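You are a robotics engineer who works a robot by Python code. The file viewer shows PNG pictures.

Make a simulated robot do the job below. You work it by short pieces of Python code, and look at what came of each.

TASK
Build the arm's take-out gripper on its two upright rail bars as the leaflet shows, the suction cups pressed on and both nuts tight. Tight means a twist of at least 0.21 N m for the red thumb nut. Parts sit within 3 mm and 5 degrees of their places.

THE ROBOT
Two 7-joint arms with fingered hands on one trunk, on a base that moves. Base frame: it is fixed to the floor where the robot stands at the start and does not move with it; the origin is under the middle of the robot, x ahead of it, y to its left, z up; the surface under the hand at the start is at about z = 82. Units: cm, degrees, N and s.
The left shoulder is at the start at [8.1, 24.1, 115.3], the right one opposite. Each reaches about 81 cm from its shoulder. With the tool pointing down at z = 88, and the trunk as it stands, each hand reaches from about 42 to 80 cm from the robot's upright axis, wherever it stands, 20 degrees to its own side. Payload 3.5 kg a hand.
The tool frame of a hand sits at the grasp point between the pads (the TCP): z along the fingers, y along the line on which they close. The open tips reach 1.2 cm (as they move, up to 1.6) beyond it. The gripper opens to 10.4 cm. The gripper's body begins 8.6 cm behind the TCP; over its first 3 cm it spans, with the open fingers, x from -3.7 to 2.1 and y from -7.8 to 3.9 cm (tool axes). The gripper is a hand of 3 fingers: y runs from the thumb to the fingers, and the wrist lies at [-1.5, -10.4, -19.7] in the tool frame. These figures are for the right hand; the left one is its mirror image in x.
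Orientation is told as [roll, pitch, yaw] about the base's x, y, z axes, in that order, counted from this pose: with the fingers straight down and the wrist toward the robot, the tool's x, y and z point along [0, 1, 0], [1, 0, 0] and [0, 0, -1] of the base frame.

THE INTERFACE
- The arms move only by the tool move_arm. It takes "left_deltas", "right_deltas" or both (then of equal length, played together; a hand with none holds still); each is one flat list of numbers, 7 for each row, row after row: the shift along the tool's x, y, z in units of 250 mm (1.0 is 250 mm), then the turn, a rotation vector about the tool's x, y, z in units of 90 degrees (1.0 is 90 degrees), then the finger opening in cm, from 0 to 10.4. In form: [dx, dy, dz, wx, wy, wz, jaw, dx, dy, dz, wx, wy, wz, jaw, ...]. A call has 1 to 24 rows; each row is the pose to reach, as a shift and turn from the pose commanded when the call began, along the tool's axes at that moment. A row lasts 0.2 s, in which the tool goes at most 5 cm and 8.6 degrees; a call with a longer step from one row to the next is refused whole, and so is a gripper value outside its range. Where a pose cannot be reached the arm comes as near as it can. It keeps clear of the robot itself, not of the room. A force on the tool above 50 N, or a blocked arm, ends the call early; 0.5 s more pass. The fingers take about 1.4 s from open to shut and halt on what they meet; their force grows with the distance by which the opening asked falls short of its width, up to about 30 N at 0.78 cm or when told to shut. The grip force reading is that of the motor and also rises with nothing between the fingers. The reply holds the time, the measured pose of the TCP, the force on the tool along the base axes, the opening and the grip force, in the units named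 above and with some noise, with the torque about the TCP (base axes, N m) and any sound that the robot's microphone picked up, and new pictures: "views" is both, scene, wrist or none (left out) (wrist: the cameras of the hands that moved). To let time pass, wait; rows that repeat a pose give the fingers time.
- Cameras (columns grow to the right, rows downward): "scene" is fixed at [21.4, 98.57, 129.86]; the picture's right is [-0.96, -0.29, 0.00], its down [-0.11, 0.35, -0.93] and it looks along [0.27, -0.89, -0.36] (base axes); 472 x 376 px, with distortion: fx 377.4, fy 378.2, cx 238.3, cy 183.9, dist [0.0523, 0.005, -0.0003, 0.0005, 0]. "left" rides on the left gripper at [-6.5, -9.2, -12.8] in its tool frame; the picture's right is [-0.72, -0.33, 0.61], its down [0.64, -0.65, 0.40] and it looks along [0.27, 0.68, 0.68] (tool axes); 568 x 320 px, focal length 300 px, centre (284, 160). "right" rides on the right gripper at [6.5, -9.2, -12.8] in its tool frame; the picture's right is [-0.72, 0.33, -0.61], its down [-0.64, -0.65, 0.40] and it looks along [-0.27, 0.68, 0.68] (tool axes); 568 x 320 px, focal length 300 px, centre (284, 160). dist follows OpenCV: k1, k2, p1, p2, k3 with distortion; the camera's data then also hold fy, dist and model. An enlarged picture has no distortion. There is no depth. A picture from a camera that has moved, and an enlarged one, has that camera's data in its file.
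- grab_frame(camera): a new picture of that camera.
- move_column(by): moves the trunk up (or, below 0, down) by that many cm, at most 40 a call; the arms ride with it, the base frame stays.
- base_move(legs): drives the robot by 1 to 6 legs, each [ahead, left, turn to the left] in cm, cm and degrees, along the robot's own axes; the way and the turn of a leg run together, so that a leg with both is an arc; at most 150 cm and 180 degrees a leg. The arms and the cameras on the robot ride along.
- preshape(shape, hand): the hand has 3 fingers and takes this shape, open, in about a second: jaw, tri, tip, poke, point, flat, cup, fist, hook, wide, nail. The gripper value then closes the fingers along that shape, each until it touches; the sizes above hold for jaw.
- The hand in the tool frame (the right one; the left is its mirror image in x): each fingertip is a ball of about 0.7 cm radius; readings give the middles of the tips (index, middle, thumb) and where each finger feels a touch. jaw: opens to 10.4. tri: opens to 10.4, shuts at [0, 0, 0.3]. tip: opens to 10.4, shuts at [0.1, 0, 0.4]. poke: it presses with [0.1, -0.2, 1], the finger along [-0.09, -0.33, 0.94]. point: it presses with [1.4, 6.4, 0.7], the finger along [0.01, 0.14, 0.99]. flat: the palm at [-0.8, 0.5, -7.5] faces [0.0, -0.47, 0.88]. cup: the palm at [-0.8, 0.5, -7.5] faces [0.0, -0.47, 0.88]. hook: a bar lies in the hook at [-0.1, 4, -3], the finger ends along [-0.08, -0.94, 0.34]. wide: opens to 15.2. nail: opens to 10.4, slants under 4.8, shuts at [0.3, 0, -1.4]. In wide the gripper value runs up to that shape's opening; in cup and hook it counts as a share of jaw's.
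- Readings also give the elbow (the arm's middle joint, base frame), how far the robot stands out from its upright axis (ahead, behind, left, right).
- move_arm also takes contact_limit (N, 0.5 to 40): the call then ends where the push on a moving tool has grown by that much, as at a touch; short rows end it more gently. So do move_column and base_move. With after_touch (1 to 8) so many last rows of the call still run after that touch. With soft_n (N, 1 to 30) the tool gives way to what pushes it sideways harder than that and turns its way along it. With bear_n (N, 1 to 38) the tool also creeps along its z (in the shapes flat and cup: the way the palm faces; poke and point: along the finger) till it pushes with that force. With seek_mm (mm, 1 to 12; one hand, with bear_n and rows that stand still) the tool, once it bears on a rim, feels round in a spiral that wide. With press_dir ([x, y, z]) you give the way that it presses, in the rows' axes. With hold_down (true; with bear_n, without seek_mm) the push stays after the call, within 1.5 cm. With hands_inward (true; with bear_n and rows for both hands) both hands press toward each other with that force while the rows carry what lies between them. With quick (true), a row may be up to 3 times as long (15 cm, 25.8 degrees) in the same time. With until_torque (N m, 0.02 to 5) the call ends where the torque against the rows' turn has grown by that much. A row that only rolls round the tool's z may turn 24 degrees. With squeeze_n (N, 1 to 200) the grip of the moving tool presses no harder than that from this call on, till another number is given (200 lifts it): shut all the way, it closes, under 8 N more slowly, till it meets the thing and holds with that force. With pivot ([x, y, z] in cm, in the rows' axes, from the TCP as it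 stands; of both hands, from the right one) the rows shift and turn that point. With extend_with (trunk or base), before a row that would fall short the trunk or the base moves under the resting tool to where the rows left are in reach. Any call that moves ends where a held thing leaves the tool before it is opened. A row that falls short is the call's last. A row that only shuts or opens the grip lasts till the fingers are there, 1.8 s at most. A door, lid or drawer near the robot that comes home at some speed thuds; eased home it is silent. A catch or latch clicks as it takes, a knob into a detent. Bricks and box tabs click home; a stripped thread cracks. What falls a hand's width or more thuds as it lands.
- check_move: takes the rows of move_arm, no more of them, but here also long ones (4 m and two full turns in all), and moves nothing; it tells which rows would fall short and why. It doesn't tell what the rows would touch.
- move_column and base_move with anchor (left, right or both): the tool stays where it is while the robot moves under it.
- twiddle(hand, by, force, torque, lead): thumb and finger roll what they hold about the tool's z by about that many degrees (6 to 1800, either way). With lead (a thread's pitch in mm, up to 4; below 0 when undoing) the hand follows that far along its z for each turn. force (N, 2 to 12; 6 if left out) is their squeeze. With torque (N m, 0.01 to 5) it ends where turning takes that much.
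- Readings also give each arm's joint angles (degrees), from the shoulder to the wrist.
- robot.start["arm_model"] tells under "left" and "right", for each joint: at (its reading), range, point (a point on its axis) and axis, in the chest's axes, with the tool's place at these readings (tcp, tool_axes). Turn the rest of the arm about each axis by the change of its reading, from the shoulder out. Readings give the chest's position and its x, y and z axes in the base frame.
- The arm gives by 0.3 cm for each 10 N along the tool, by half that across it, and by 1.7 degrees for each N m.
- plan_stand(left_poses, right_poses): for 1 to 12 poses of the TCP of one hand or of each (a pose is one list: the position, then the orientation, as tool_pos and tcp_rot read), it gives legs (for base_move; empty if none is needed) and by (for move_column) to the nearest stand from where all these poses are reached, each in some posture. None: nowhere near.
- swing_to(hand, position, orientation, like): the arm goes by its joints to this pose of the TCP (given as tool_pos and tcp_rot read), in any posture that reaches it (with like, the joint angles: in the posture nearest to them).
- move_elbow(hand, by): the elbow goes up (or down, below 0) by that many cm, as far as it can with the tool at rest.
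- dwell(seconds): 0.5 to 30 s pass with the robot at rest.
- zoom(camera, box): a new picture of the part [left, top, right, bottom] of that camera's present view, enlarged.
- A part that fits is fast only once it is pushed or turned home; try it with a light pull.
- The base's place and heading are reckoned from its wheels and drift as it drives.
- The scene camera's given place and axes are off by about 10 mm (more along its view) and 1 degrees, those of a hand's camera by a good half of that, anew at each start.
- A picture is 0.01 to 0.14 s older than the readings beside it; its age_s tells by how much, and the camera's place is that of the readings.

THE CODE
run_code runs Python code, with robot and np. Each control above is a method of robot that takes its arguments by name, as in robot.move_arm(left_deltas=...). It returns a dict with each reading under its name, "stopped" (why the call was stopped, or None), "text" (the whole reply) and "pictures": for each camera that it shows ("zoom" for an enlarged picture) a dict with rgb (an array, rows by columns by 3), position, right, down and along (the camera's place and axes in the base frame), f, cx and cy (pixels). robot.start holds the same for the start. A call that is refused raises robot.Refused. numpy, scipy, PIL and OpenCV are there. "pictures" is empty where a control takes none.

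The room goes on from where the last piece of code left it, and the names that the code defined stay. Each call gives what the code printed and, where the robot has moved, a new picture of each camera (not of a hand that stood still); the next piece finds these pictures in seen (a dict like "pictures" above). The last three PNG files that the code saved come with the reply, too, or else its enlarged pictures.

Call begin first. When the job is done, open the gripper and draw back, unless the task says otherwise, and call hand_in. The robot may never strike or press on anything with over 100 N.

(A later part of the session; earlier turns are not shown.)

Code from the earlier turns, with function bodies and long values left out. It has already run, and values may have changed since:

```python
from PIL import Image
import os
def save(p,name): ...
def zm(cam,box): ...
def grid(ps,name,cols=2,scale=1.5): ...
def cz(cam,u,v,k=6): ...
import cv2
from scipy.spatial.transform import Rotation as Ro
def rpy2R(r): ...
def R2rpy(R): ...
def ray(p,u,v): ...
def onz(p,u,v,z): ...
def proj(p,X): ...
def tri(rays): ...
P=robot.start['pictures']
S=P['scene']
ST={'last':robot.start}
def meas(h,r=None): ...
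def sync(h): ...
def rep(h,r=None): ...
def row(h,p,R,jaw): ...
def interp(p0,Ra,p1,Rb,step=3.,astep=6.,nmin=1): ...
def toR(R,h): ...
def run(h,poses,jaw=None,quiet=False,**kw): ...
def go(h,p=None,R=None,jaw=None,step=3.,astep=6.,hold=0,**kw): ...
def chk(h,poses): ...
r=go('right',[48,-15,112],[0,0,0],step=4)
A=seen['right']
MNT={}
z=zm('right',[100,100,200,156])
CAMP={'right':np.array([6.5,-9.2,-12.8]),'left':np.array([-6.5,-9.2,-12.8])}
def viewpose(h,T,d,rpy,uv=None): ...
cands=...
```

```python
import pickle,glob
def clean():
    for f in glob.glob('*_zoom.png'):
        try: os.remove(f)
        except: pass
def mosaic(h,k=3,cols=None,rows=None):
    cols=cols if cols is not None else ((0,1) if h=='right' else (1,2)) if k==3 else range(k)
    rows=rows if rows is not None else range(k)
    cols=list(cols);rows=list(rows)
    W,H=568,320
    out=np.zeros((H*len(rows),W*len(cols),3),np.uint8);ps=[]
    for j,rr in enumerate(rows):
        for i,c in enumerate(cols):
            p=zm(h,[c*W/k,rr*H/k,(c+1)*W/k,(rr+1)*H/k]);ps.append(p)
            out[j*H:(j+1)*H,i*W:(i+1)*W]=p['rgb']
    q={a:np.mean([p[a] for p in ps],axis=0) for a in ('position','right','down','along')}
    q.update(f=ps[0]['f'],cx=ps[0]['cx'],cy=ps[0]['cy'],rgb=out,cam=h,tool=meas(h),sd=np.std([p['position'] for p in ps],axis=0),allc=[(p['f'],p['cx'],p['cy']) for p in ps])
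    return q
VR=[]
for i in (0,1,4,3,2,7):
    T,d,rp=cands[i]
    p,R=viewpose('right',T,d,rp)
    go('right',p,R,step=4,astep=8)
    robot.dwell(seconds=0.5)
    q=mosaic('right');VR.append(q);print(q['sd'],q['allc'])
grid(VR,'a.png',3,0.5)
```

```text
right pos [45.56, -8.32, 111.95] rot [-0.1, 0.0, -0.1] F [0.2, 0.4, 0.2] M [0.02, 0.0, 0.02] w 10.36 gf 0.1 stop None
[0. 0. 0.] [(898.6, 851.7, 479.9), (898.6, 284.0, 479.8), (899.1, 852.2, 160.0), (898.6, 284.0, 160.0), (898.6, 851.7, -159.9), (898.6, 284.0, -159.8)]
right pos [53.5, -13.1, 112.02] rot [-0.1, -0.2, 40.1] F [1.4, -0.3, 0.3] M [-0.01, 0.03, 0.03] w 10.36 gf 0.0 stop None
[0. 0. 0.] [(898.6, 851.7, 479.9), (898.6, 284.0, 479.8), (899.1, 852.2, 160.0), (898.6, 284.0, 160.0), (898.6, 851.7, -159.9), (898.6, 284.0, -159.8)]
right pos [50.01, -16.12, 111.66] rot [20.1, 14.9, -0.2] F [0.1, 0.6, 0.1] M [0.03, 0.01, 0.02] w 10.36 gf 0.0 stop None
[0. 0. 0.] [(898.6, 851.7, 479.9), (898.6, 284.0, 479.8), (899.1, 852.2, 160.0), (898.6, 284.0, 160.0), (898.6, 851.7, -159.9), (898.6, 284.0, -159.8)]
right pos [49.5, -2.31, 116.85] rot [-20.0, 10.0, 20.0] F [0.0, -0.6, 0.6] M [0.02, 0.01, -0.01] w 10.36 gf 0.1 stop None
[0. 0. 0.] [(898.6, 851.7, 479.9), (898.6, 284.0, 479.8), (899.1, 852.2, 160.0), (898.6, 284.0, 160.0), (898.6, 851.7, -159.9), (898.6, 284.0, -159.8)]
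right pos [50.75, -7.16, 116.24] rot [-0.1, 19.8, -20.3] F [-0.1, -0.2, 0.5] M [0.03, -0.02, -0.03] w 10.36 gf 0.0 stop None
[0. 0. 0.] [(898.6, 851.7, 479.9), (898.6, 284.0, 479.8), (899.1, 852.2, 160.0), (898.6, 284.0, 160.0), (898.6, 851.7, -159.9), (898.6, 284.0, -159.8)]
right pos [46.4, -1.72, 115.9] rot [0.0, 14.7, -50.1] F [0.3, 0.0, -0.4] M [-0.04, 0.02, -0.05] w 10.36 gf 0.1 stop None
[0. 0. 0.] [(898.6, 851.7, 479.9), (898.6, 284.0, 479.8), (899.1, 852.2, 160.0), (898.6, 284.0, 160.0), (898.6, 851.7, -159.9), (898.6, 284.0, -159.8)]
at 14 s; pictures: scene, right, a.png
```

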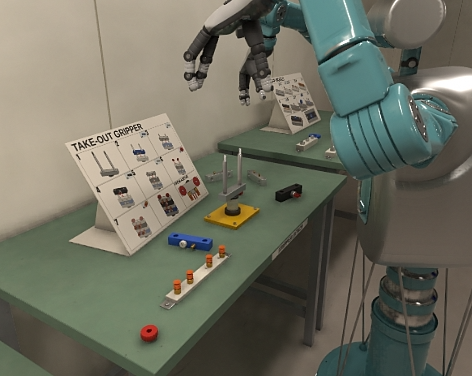

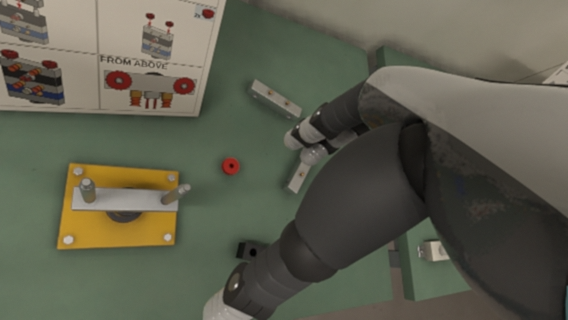

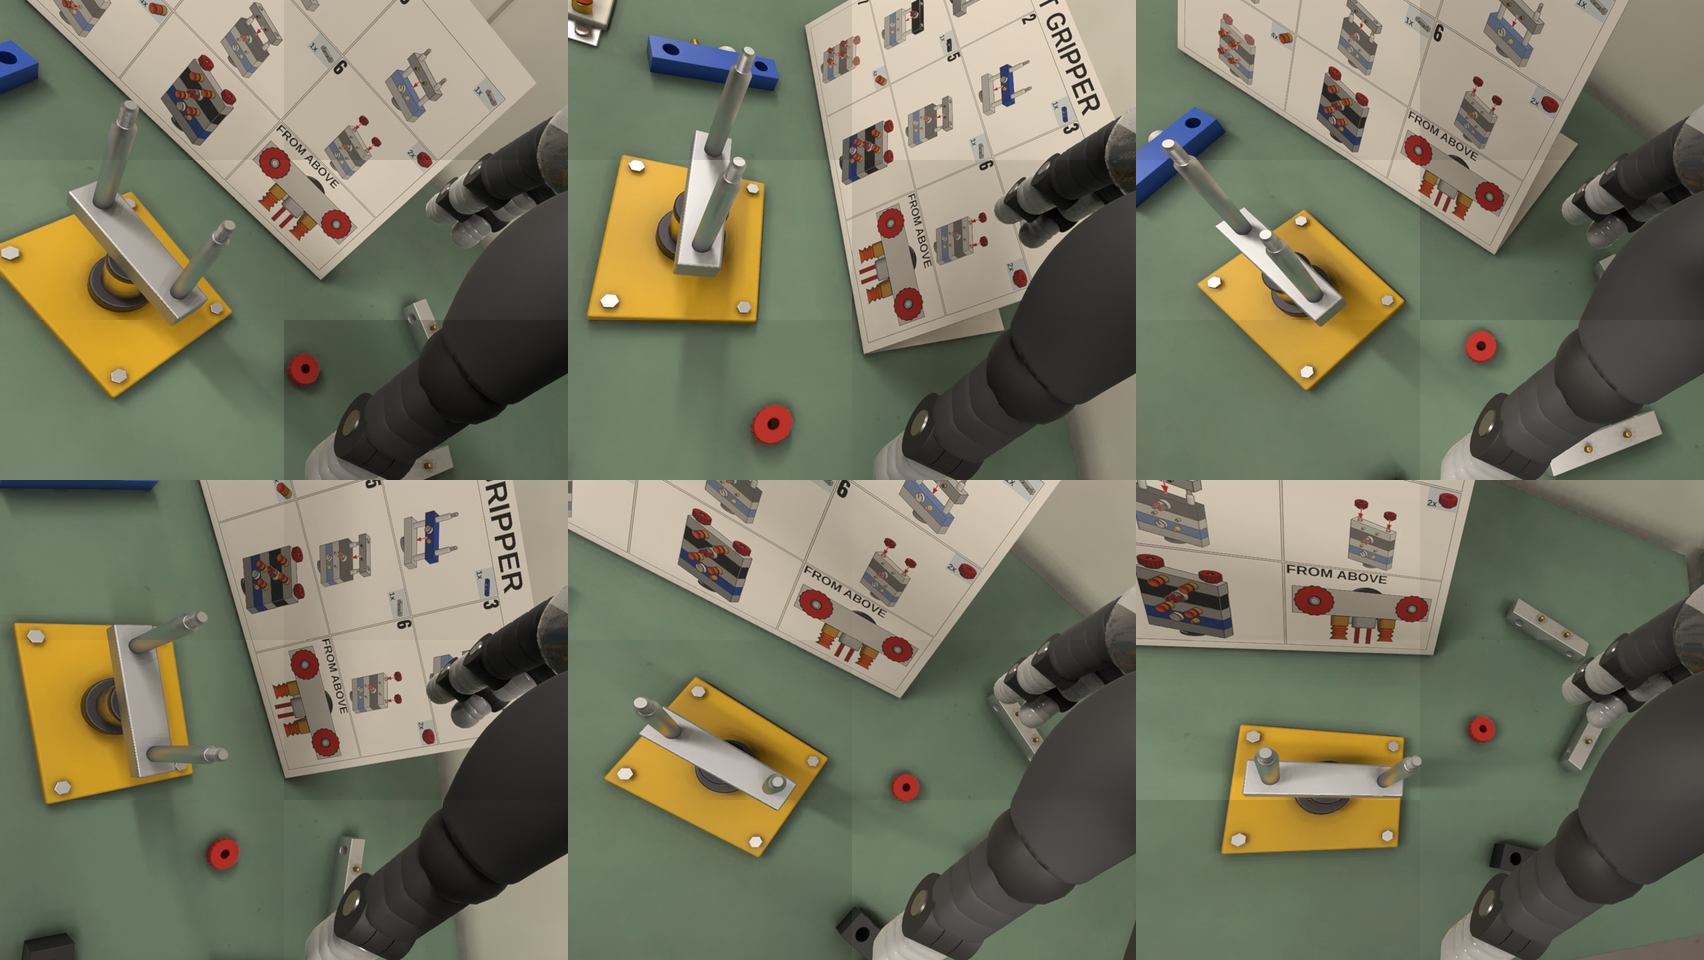

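```python
from scipy.optimize import least_squares
from scipy.sparse import lil_matrix
def camR(p): return np.array([p['right'],p['down'],p['along']]).T
def leafplane():
    a=np.array([63.6,-9.7,82.]);b=np.array([68.5,32.1,82.]);c=np.array([79.4,-11.5,107.4])
    e1=(b-a)/np.linalg.norm(b-a);n=np.cross(e1,c-a);n/=np.linalg.norm(n);e2=np.cross(n,e1)
    return a,e1,e2,n
LP=leafplane()
def rectify(p,s=30,W=44,H=32):
    a,e1,e2,n=LP
    uu,vv=np.meshgrid(np.arange(int(W*s)),np.arange(int(H*s)))
    X=a+((W-1)-uu[...,None]/s)*e1+((H-1)-vv[...,None]/s)*e2
    q=proj(p,X.reshape(-1,3)).reshape(uu.shape+(2,)).astype(np.float32)-0.5
    g=cv2.cvtColor(np.asarray(p['rgb']).astype(np.uint8),cv2.COLOR_RGB2GRAY)
    return cv2.remap(g,q[...,0],q[...,1],cv2.INTER_LINEAR),q+0.5
sift=cv2.SIFT_create(3000,contrastThreshold=0.02)
def feats(p):
    im,q=rectify(p)
    k,d=sift.detectAndCompute(im,None)
    xy=np.array([x.pt for x in k],np.float32)
    uv=cv2.remap(q,xy[:,0][None],xy[:,1][None],cv2.INTER_LINEAR)[0]
    return xy,uv,d
def pairs(V):
    F=[feats(p) for p in V];out=[]
    bf=cv2.BFMatcher()
    for i in range(len(V)):
        for j in range(i+1,len(V)):
            m=[a for a,b in bf.knnMatch(F[i][2],F[j][2],k=2) if a.distance<0.75*b.distance]
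            m=[a for a in m if np.linalg.norm(F[i][0][a.queryIdx]-F[j][0][a.trainIdx])<100]
            if len(m)<15: continue
            A_=np.array([F[i][1][a.queryIdx] for a in m]);B_=np.array([F[j][1][a.trainIdx] for a in m])
            Hh,inl=cv2.findHomography(A_,B_,cv2.RANSAC,1.2)
            inl=inl.ravel()>0
            if inl.sum()>=15: out.append((i,j,A_[inl],B_[inl]))
    return out
PR=pairs(VR);print([(i,j,len(a)) for i,j,a,b in PR])
for i,q in enumerate(VR): Image.fromarray(q['rgb']).save(f'v{i}.png')
def blobs(p,test,amin=30):
    a=np.asarray(p['rgb']).astype(int);m=test(a[...,0],a[...,1],a[...,2]).astype(np.uint8)
    n,l,s,c=cv2.connectedComponentsWithStats(m)
    return [(c[i]+0.5,s[i,4],l==i) for i in range(1,n) if s[i,4]>=amin]
```

```text
[(0, 1, 406), (0, 2, 522), (0, 3, 464), (0, 4, 459), (0, 5, 389), (1, 2, 530), (1, 3, 562), (1, 4, 358), (1, 5, 322), (2, 3, 432), (2, 4, 467), (2, 5, 366), (3, 4, 381), (3, 5, 357), (4, 5, 416)]
at 14 s; pictures: v3.png, v4.png, v5.png
```

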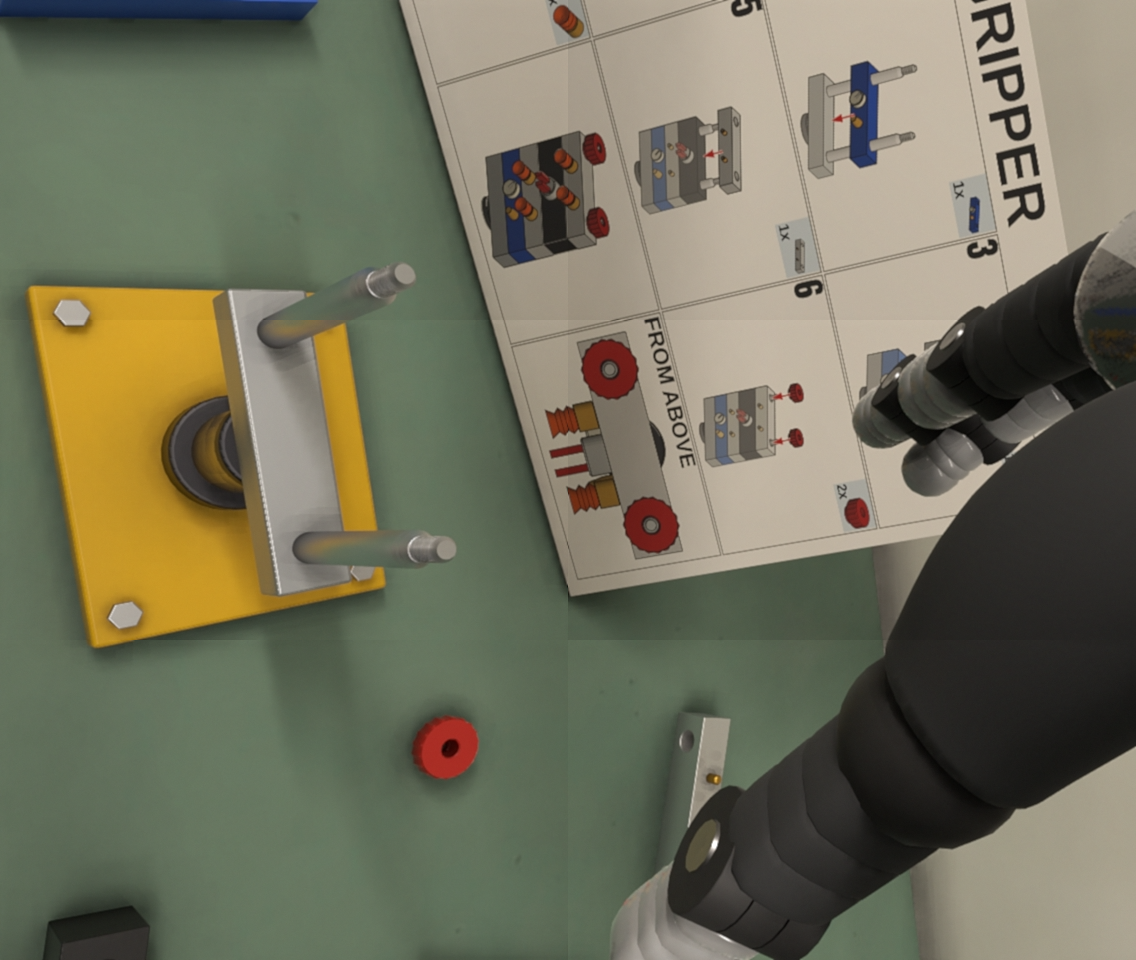

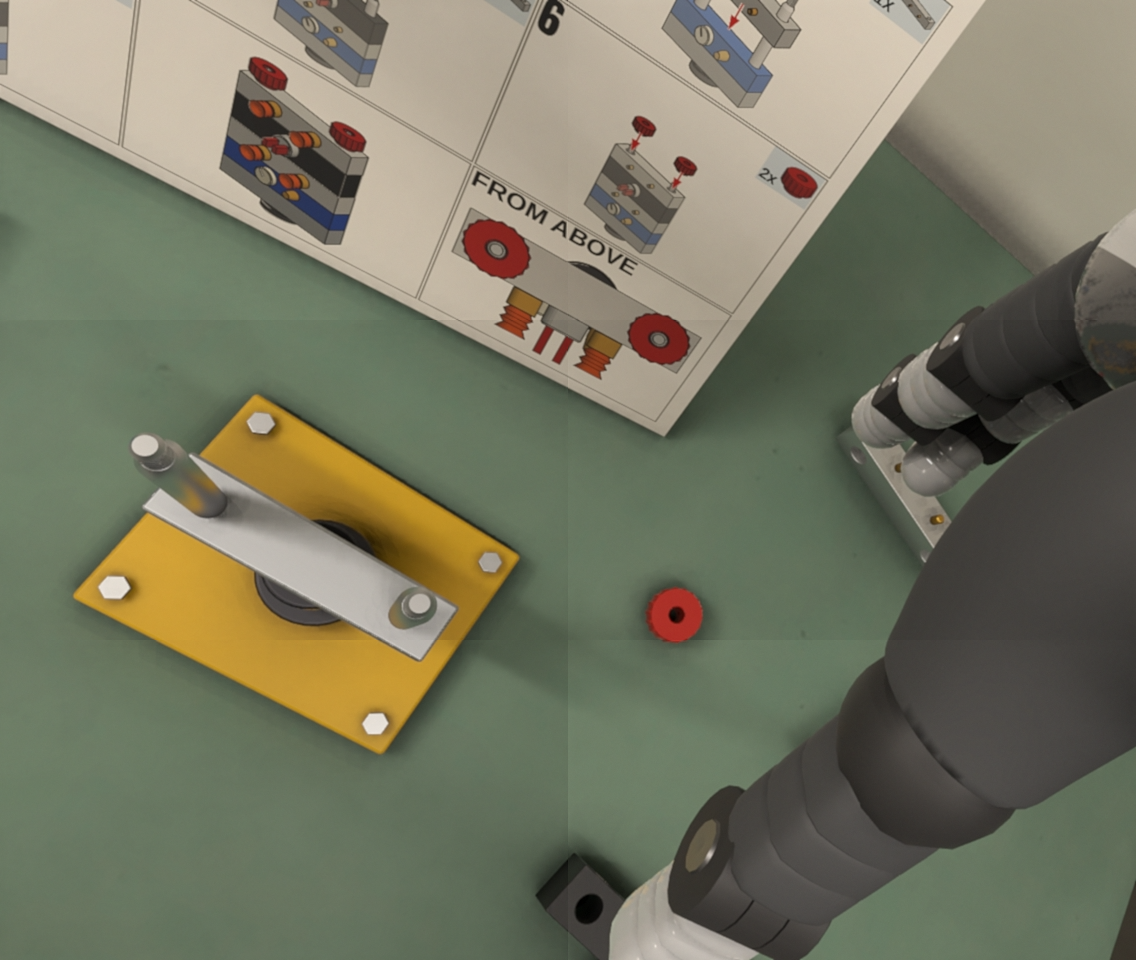

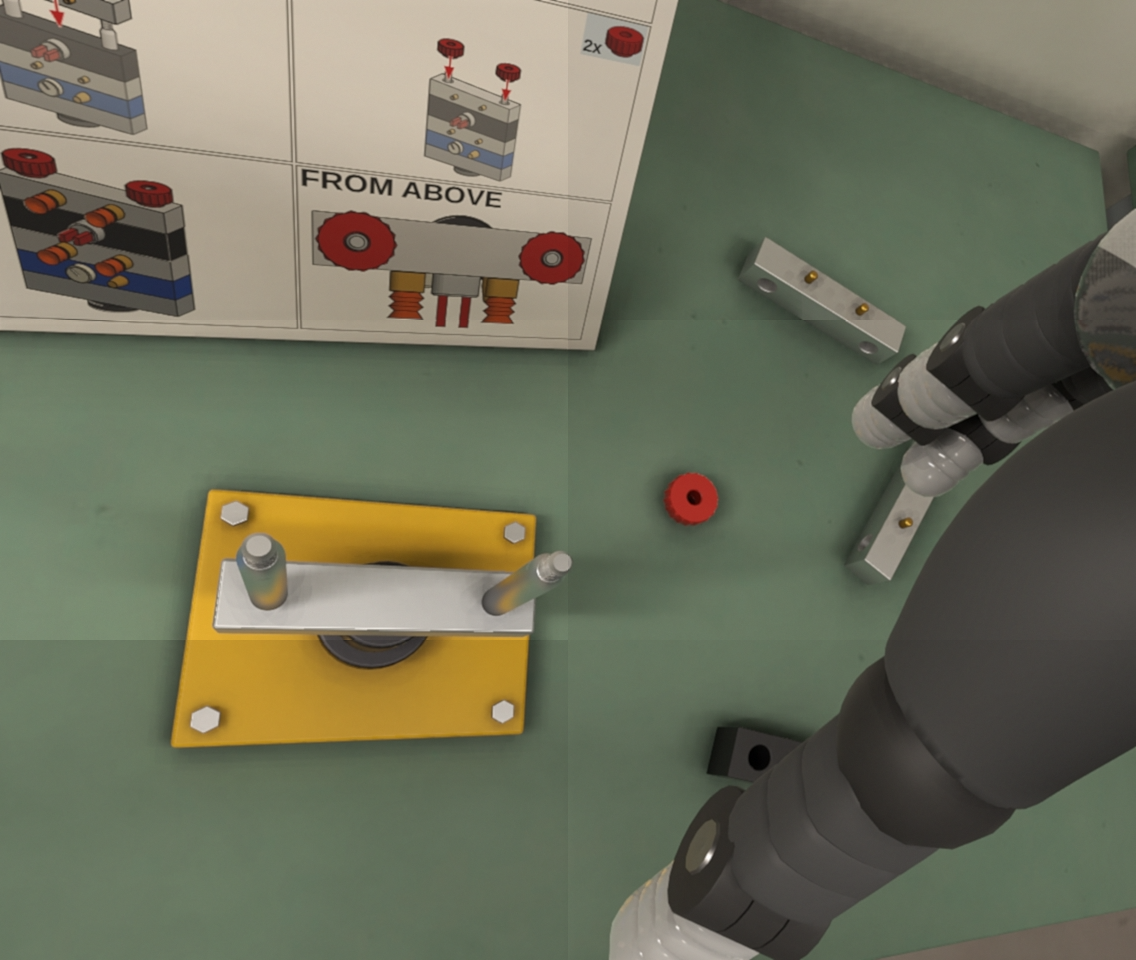

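```python
for i in range(3): Image.fromarray(VR[i]['rgb']).save(f'w{i}.png')
```

```text
at 14 s; pictures: w0.png, w1.png, w2.png
```

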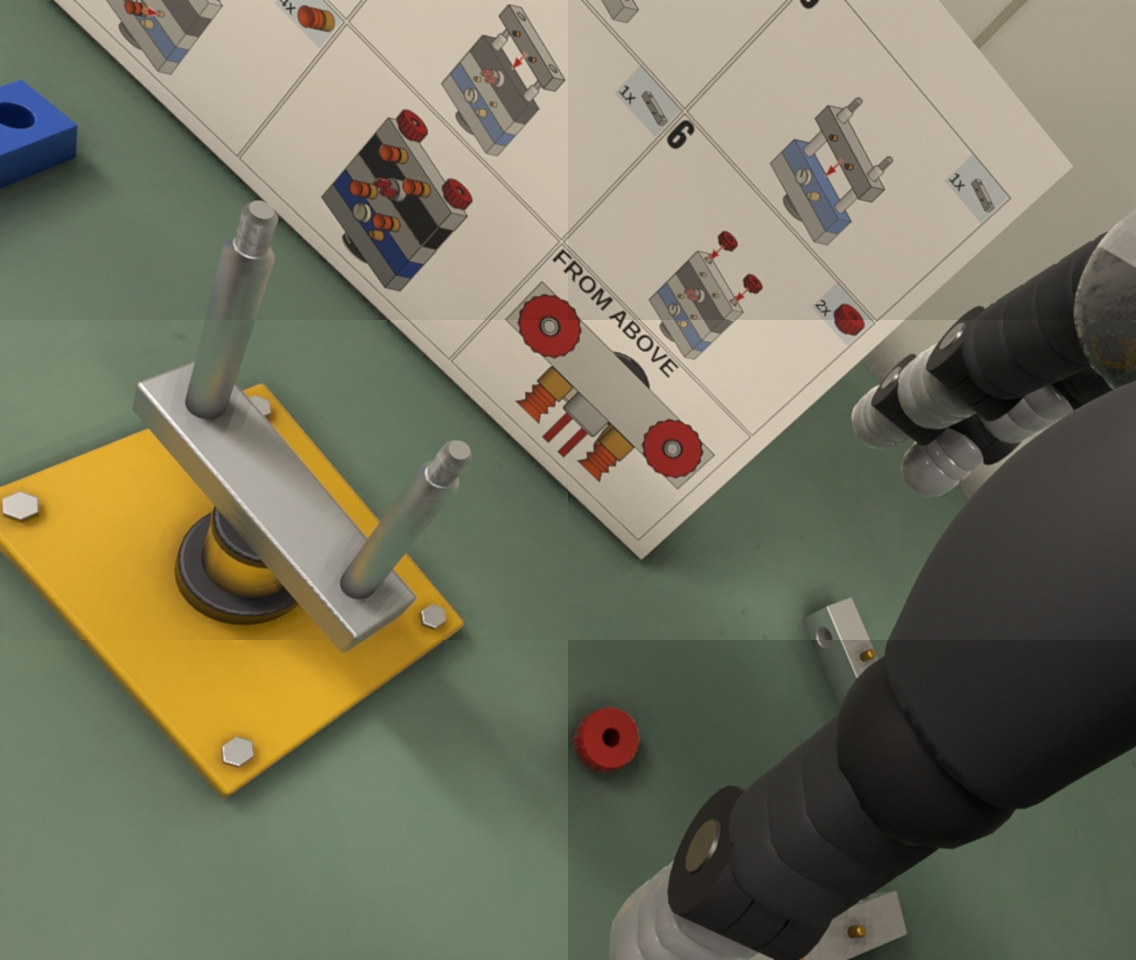

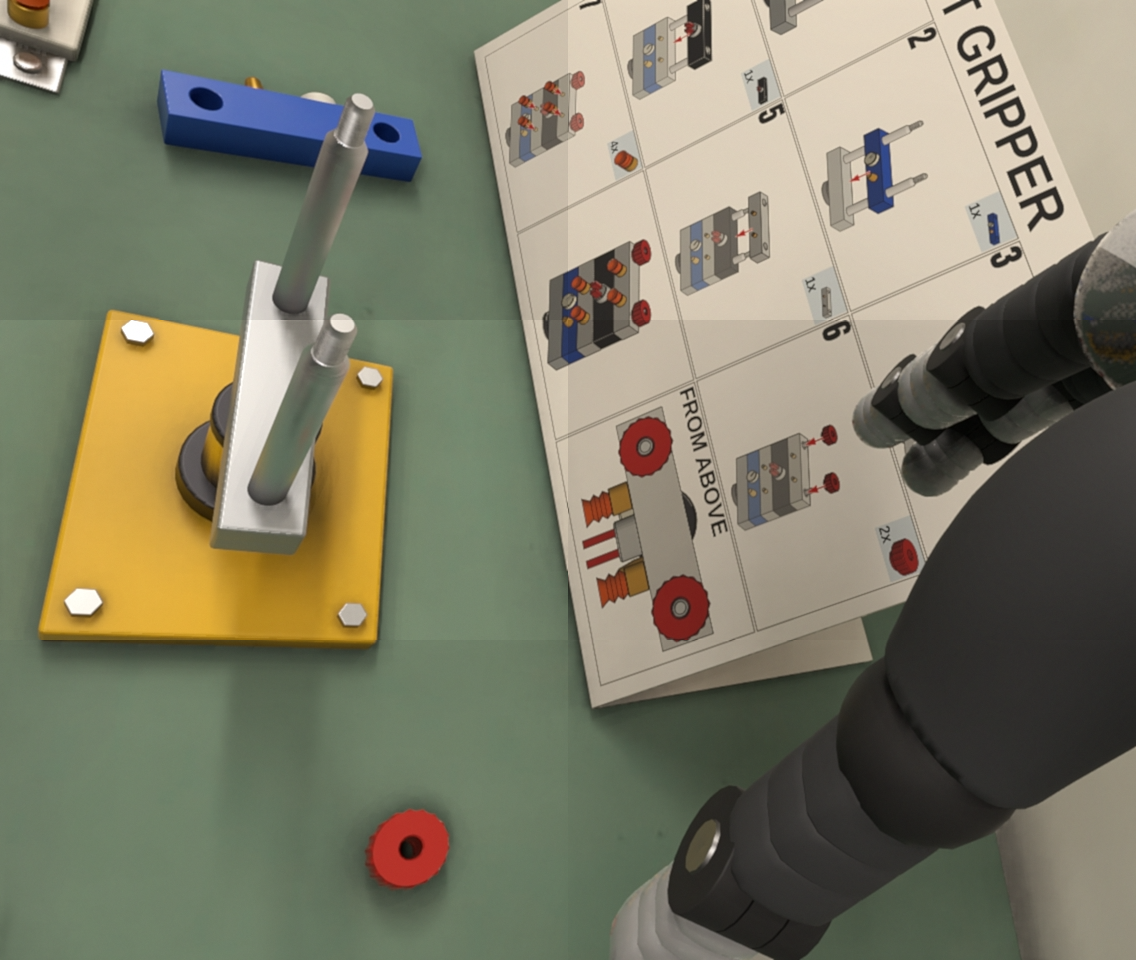

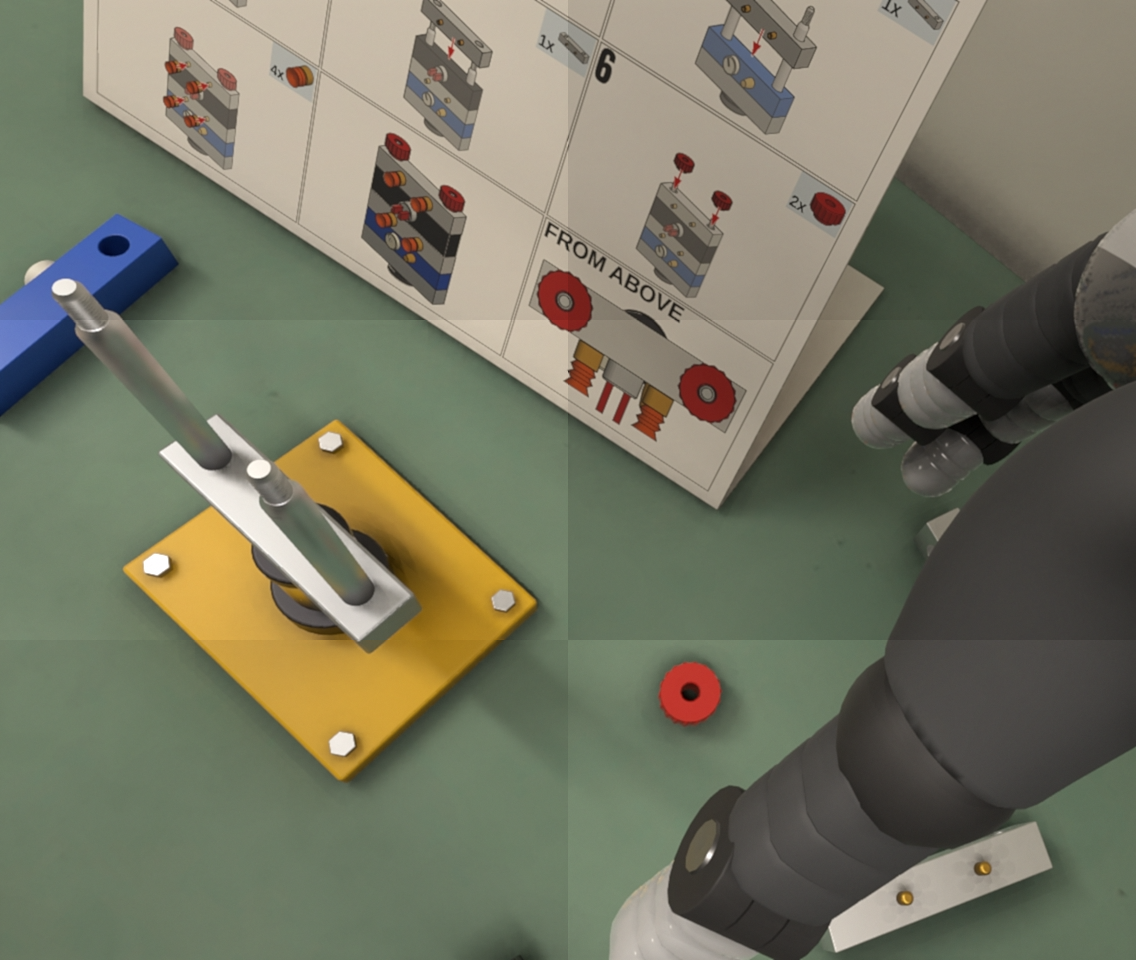

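```python
MAN={'railL':{0:(260,209),1:(360,102),2:(64,288.5),3:(403,274),4:(144.5,445.5),5:(258,545)},
'railR':{0:(457.5,450),1:(341.5,324),2:(259,468.5),3:(446,548),4:(419.5,603),5:(561.5,562.5)},
'bFL':{0:(20,505.5),1:(137,331),2:(156,564),3:(72,313),4:(114,587),5:(205,719)},
'bFR':{0:(238,750.5),1:(83.5,601.5),2:(342,743),3:(126,615),4:(375.5,723.5),5:(503,711)},
'bBL':{1:(370,377),2:(330,441),4:(260.5,422.5),5:(234.5,512.5)},
'bBR':{0:(433.5,615.5),1:(352,614),2:(503,600),4:(490,562),5:(515,532)},
'nut2':{0:(611,737),1:(410.5,847),2:(690.5,691.5),3:(450.5,747.5),4:(676.5,614.5),5:(694,497.5)}}
def adj(p,d):
    q=dict(p);R=camR(p);q['position']=p['position']+R@d[:3];R=R@Ro.from_rotvec(d[3:6],degrees=True).as_matrix()
    q['right'],q['down'],q['along']=R.T;return q
def rays(p,uv):
    uv=np.asarray(uv,float);d=np.c_[(uv[:,0]-p['cx'])/p['f'],(uv[:,1]-p['cy'])/p['f'],np.ones(len(uv))]@camR(p).T
    return d/np.linalg.norm(d,axis=1)[:,None]
def bundle(V,PR,MAN,cams,sp=0.05,sa=0.1,nsub=40):
    hs=sorted(set(cams));rng=np.random.default_rng(0)
    PS=[(i,j,a[k],b[k]) for i,j,a,b in PR for k in [rng.choice(len(a),min(nsub,len(a)),replace=False)]]
    a0,e1,e2,n=LP;nh=6*len(hs)
    def unpack(x):
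        return [adj(adj(p,x[6*hs.index(c):6*hs.index(c)+6]),x[nh+3+6*i:nh+9+6*i]) for i,(p,c) in enumerate(zip(V,cams))]
    def f(x):
        W=unpack(x);nn=n+x[nh]*e1+x[nh+1]*e2;aa=a0+n*x[nh+2];res=[]
        for i,j,a,b in PS:
            d=rays(W[i],a);X=W[i]['position']+d*(((aa-W[i]['position'])@nn)/(d@nn))[:,None]
            res.append((proj(W[j],X)-b).ravel()/1.0)
        for k,o in MAN.items():
            X,_=tri([ray(W[i],*uv) for i,uv in o.items()])
            for i,uv in o.items(): res.append((proj(W[i],X)-uv)/0.7)
        res.append(x[nh+3:]/np.tile([sp]*3+[sa]*3,len(V)));res.append(x[:nh]/np.tile([.6]*3+[.6]*3,len(hs)))
        return np.concatenate(res)
    s=least_squares(f,np.zeros(nh+3+6*len(V)),loss='soft_l1',f_scale=2)
    cov=np.linalg.inv(s.jac.T@s.jac)
    print('rms',np.sqrt(np.mean(s.fun**2)),'mount',s.x[:nh],'sd',np.sqrt(np.diag(cov))[:nh]);print(s.x[nh+3:].reshape(-1,6))
    return {h:s.x[6*i:6*i+6] for i,h in enumerate(hs)},unpack(s.x),(a0+n*s.x[nh+2],n+s.x[nh]*e1+s.x[nh+1]*e2)
DEL,WR,PL=bundle(VR,PR,MAN,['right']*6)
PT={}
for k,o in MAN.items():
    PT[k],e=tri([ray(WR[i],*uv) for i,uv in o.items()]);print(k,PT[k],e)
print(np.linalg.norm(PT['railL']-PT['railR']),np.degrees(np.arctan2(*(PT['railL']-PT['railR'])[:2])))
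```

```text
rms 0.3056676935446529 mount [ 0.33  0.74  0.2   0.31 -0.02 -0.26] sd [0.23 0.06 0.49 0.11 0.09 0.12]
[[ 0.01 -0.02  0.01  0.02 -0.02 -0.  ]
 [-0.01  0.02  0.01 -0.02 -0.   -0.  ]
 [ 0.03  0.04 -0.1  -0.02 -0.07  0.02]
 [ 0.   -0.06  0.1   0.09  0.07  0.06]
 [-0.03  0.02 -0.06 -0.01  0.01 -0.13]
 [-0.    0.    0.04 -0.04  0.01  0.03]]
railL [ 51.81   6.73 101.97] [0.02, 0.02, 0.01, 0.02, 0.01, 0.02]
railR [ 49.85  -1.01 101.95] [0.02, 0.01, 0.02, 0.03, 0.01, 0.03]
bFL [48.02  9.72 83.47] [0.02, 0.02, 0.02, 0.03, 0.02, 0.01]
bFR [45.11 -1.71 83.5 ] [0.01, 0.01, 0.02, 0.01, 0.0, 0.01]
bBL [56.56  7.55 83.46] [0.02, 0.02, 0.01, 0.01]
bBR [53.61 -3.89 83.5 ] [0.01, 0.03, 0.01, 0.01, 0.01]
nut2 [ 53.88 -13.81  83.45] [0.01, 0.03, 0.02, 0.02, 0.01, 0.02]
7.990095554613198 14.230816894858394
at 14 s; pictures: none, as the robot has not moved
```

```python
from PIL import ImageDraw
def fix(p,h=None):
    return adj(p,DEL[h or p['cam']])
def overlay(p,lines=(),pts=(),circ=(),scale=1,crop=None):
    im=Image.fromarray(np.asarray(p['rgb']).astype(np.uint8))
    off=np.zeros(2)
    if crop is not None: im=im.crop(crop);off=np.array(crop[:2])
    im=im.resize((int(im.width*scale),int(im.height*scale)),Image.LANCZOS);D=ImageDraw.Draw(im)
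    for L in lines:
        q=(proj(p,np.array(L))-off)*scale;D.line([tuple(x) for x in q],fill=(0,255,0),width=1)
    for X in pts:
        u,v=(proj(p,X)-off)*scale;D.line([(u-5,v),(u+5,v)],fill=(255,0,255));D.line([(u,v-5),(u,v+5)],fill=(255,0,255))
    for X,r in circ:
        d=X-p['position'];d/=np.linalg.norm(d);a=np.cross(d,[0.3,0.2,1]);a/=np.linalg.norm(a);b=np.cross(d,a)
        t=np.linspace(0,2*np.pi,40);q=(proj(p,X+r*(np.outer(np.cos(t),a)+np.outer(np.sin(t),b)))-off)*scale
        D.line([tuple(x) for x in q],fill=(0,255,255),width=1)
    return np.array(im)
def tips(h,r=None):
    r=r or ST['last'];t,R=meas(h,r);return [t+R@np.array(x) for x in r[h+'_fingertips']]
q=fix(VR[5])
grid([overlay(q,circ=[(x,0.7) for x in tips('right')],scale=3,crop=(800,330,1050,540)),overlay(VR[5],circ=[(x,0.7) for x in tips('right')],scale=3,crop=(800,330,1050,540))],'a.png',2,1)
c2=[([52,-18,83],38,[0,20,0]),([52,-18,83],36,[0,20,-45]),([45,-15,83],36,[0,30,20]),([58,-20,83],34,[0,10,30])]
for T,d,rp in c2:
    p,R=viewpose('right',T,d,rp)
    print(rp,p,chk('right',[(p,R)]).split('\n')[0])
```

```text
[0, 20, 0] [ 50.04 -26.3  105.27] every row is in reach
[0, 20, -45] [ 45.05 -22.64 103.3 ] every row is in reach
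[0, 30, 20] [ 49.61 -22.05 103.27] every row is in reach
[0, 10, 30] [ 58.18 -29.25 100.82] every row is in reach
at 14 s; pictures: scene, a.png
```

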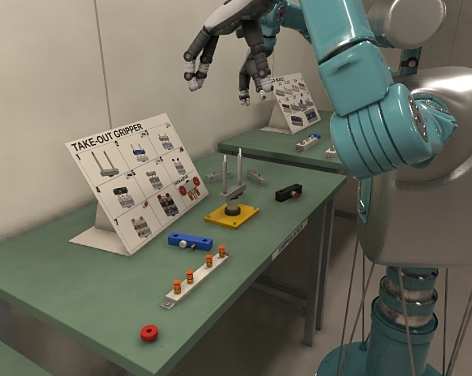

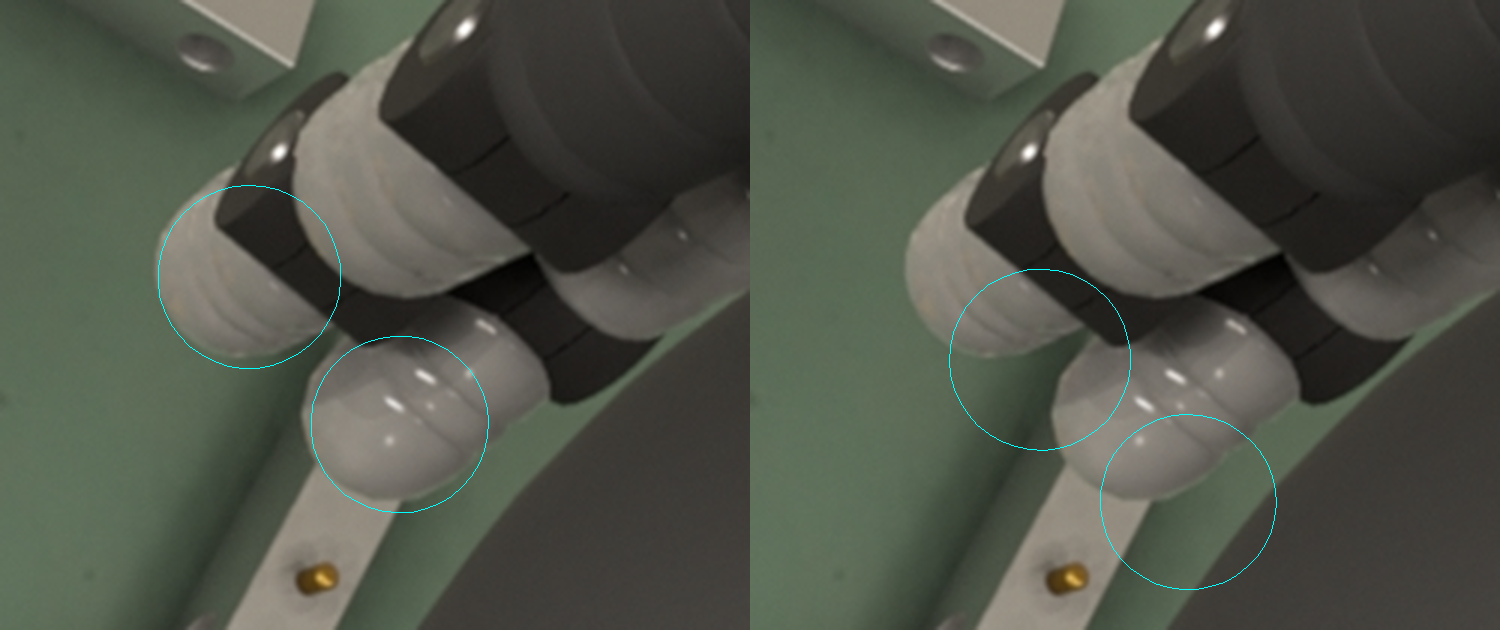

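```python
go('right',[47,-22,114],[0,20,-45],step=4,astep=8)
for i in (1,0,2,3):
    T,d,rp=c2[i]
    p,R=viewpose('right',T,d+2,rp)
    go('right',p,R,step=4,astep=8)
    robot.dwell(seconds=0.5)
    q=mosaic('right');VR.append(q)
for i in range(6,9): Image.fromarray(VR[i]['rgb']).save(f'w{i}.png')
clean()
```

```text
right pos [46.97, -22.07, 113.99] rot [0.1, 19.9, -44.8] F [0.7, -0.5, 0.0] M [-0.01, 0.03, -0.01] w 10.36 gf 0.1 stop None
right pos [44.87, -22.42, 105.27] rot [0.1, 19.8, -44.9] F [-0.3, -0.4, -0.6] M [0.06, 0.01, -0.01] w 10.34 gf 0.1 stop None
right pos [49.83, -26.48, 107.18] rot [-0.1, 20.2, 0.0] F [-0.2, 0.1, 0.1] M [0.01, -0.02, 0.02] w 10.34 gf 0.0 stop None
right pos [49.64, -22.2, 105.3] rot [0.1, 30.0, 20.3] F [0.3, -0.4, 0.2] M [-0.03, -0.04, 0.01] w 10.34 gf 0.0 stop None
right pos [57.51, -29.66, 102.7] rot [0.2, 10.2, 29.8] F [-0.5, 0.1, 0.4] M [0.0, 0.0, 0.0] w 10.34 gf 0.1 stop None
at 22 s; pictures: scene, right, w6.png, w7.png, w8.png
```

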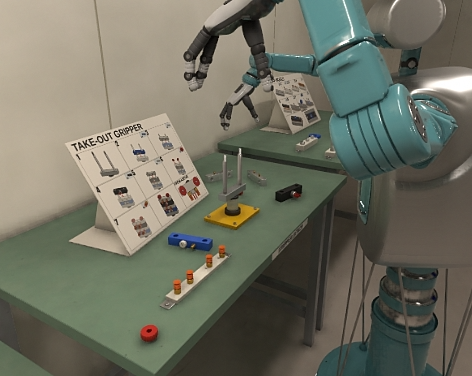

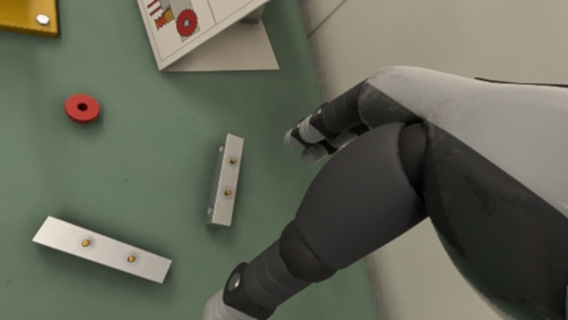

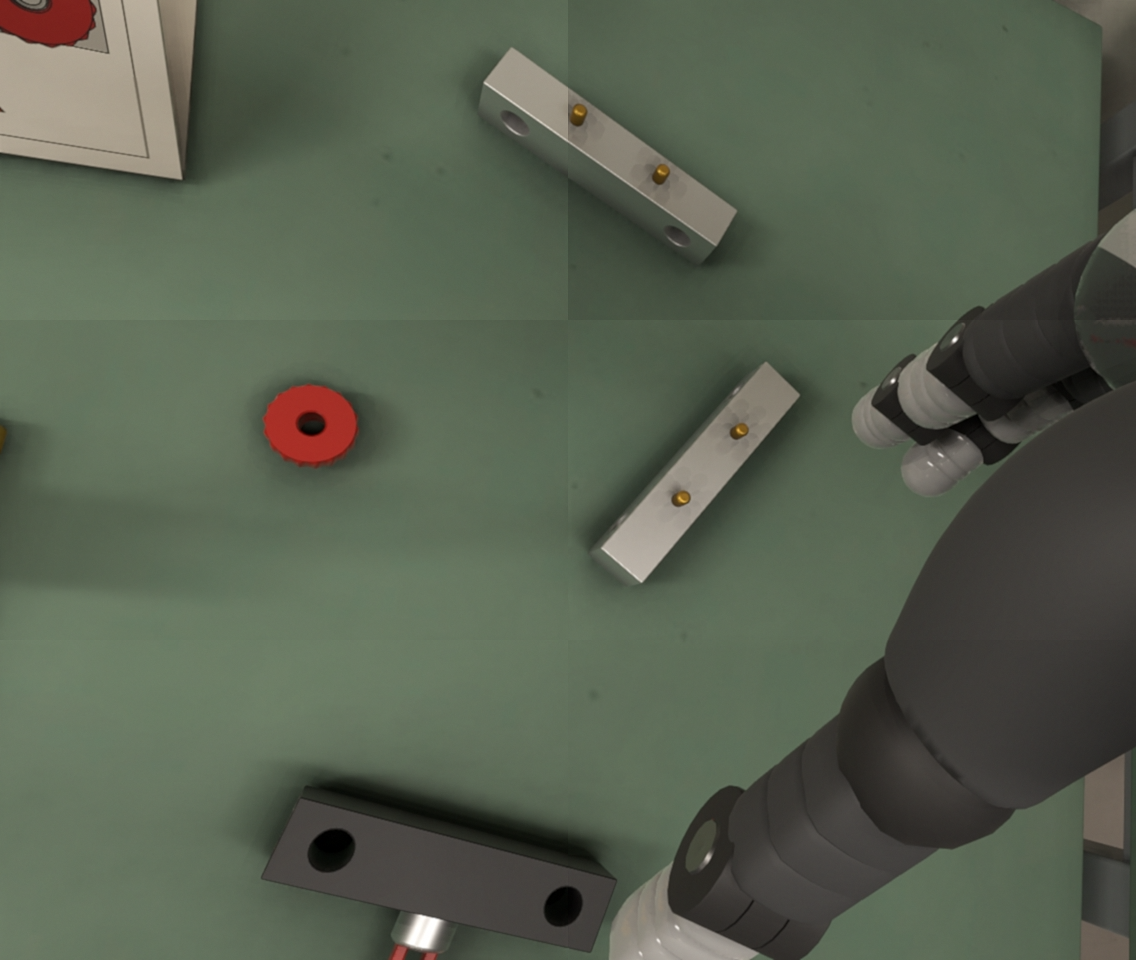

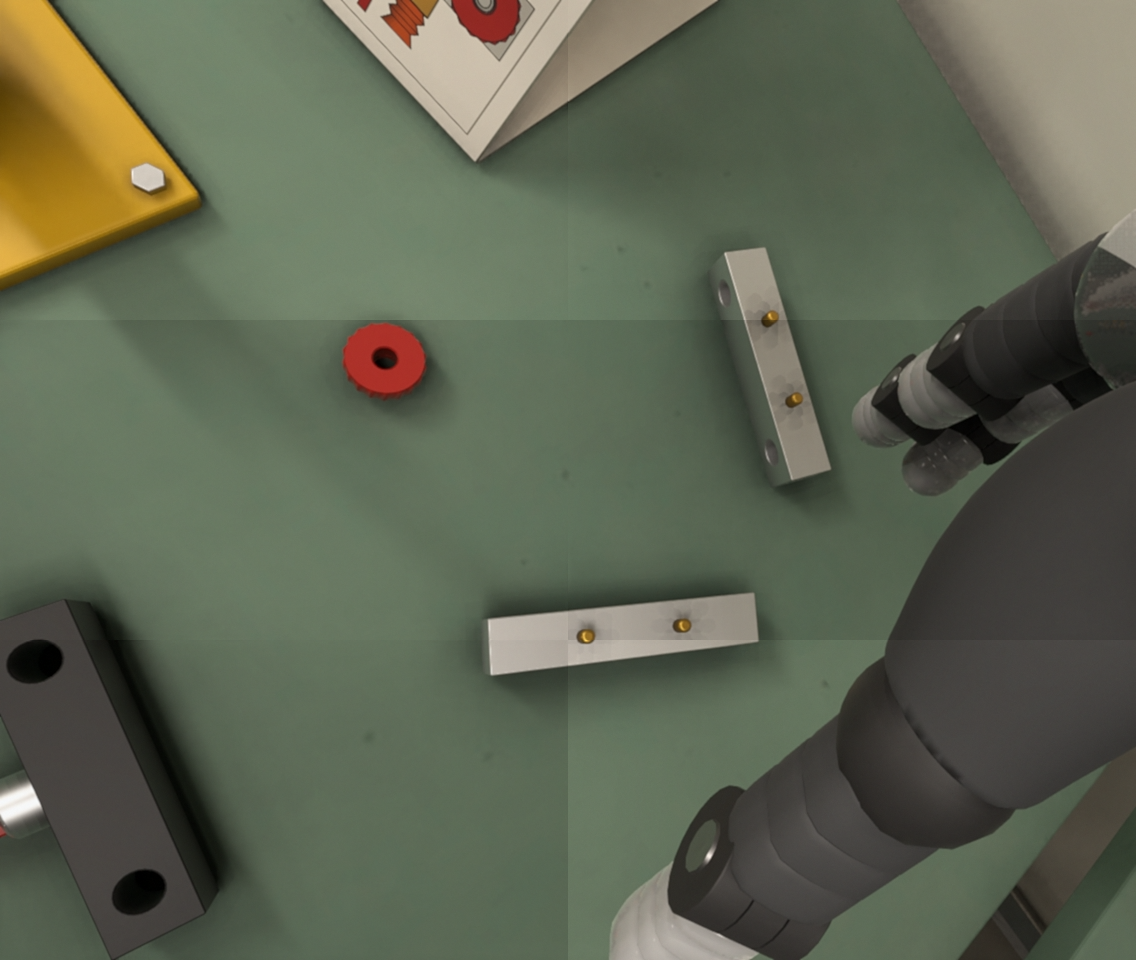

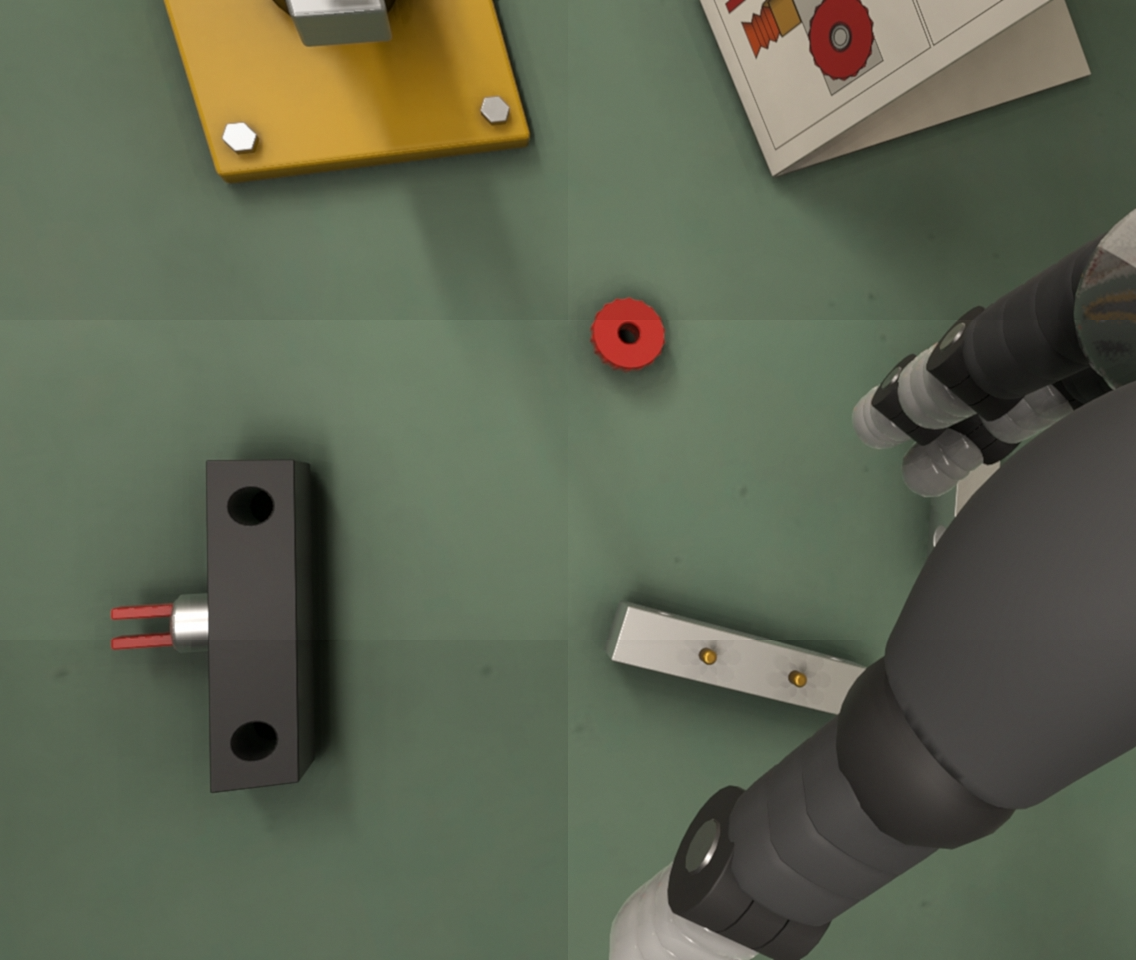

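```python
Image.fromarray(VR[9]['rgb']).save(f'w9.png')
```

```text
at 22 s; pictures: w9.png
```

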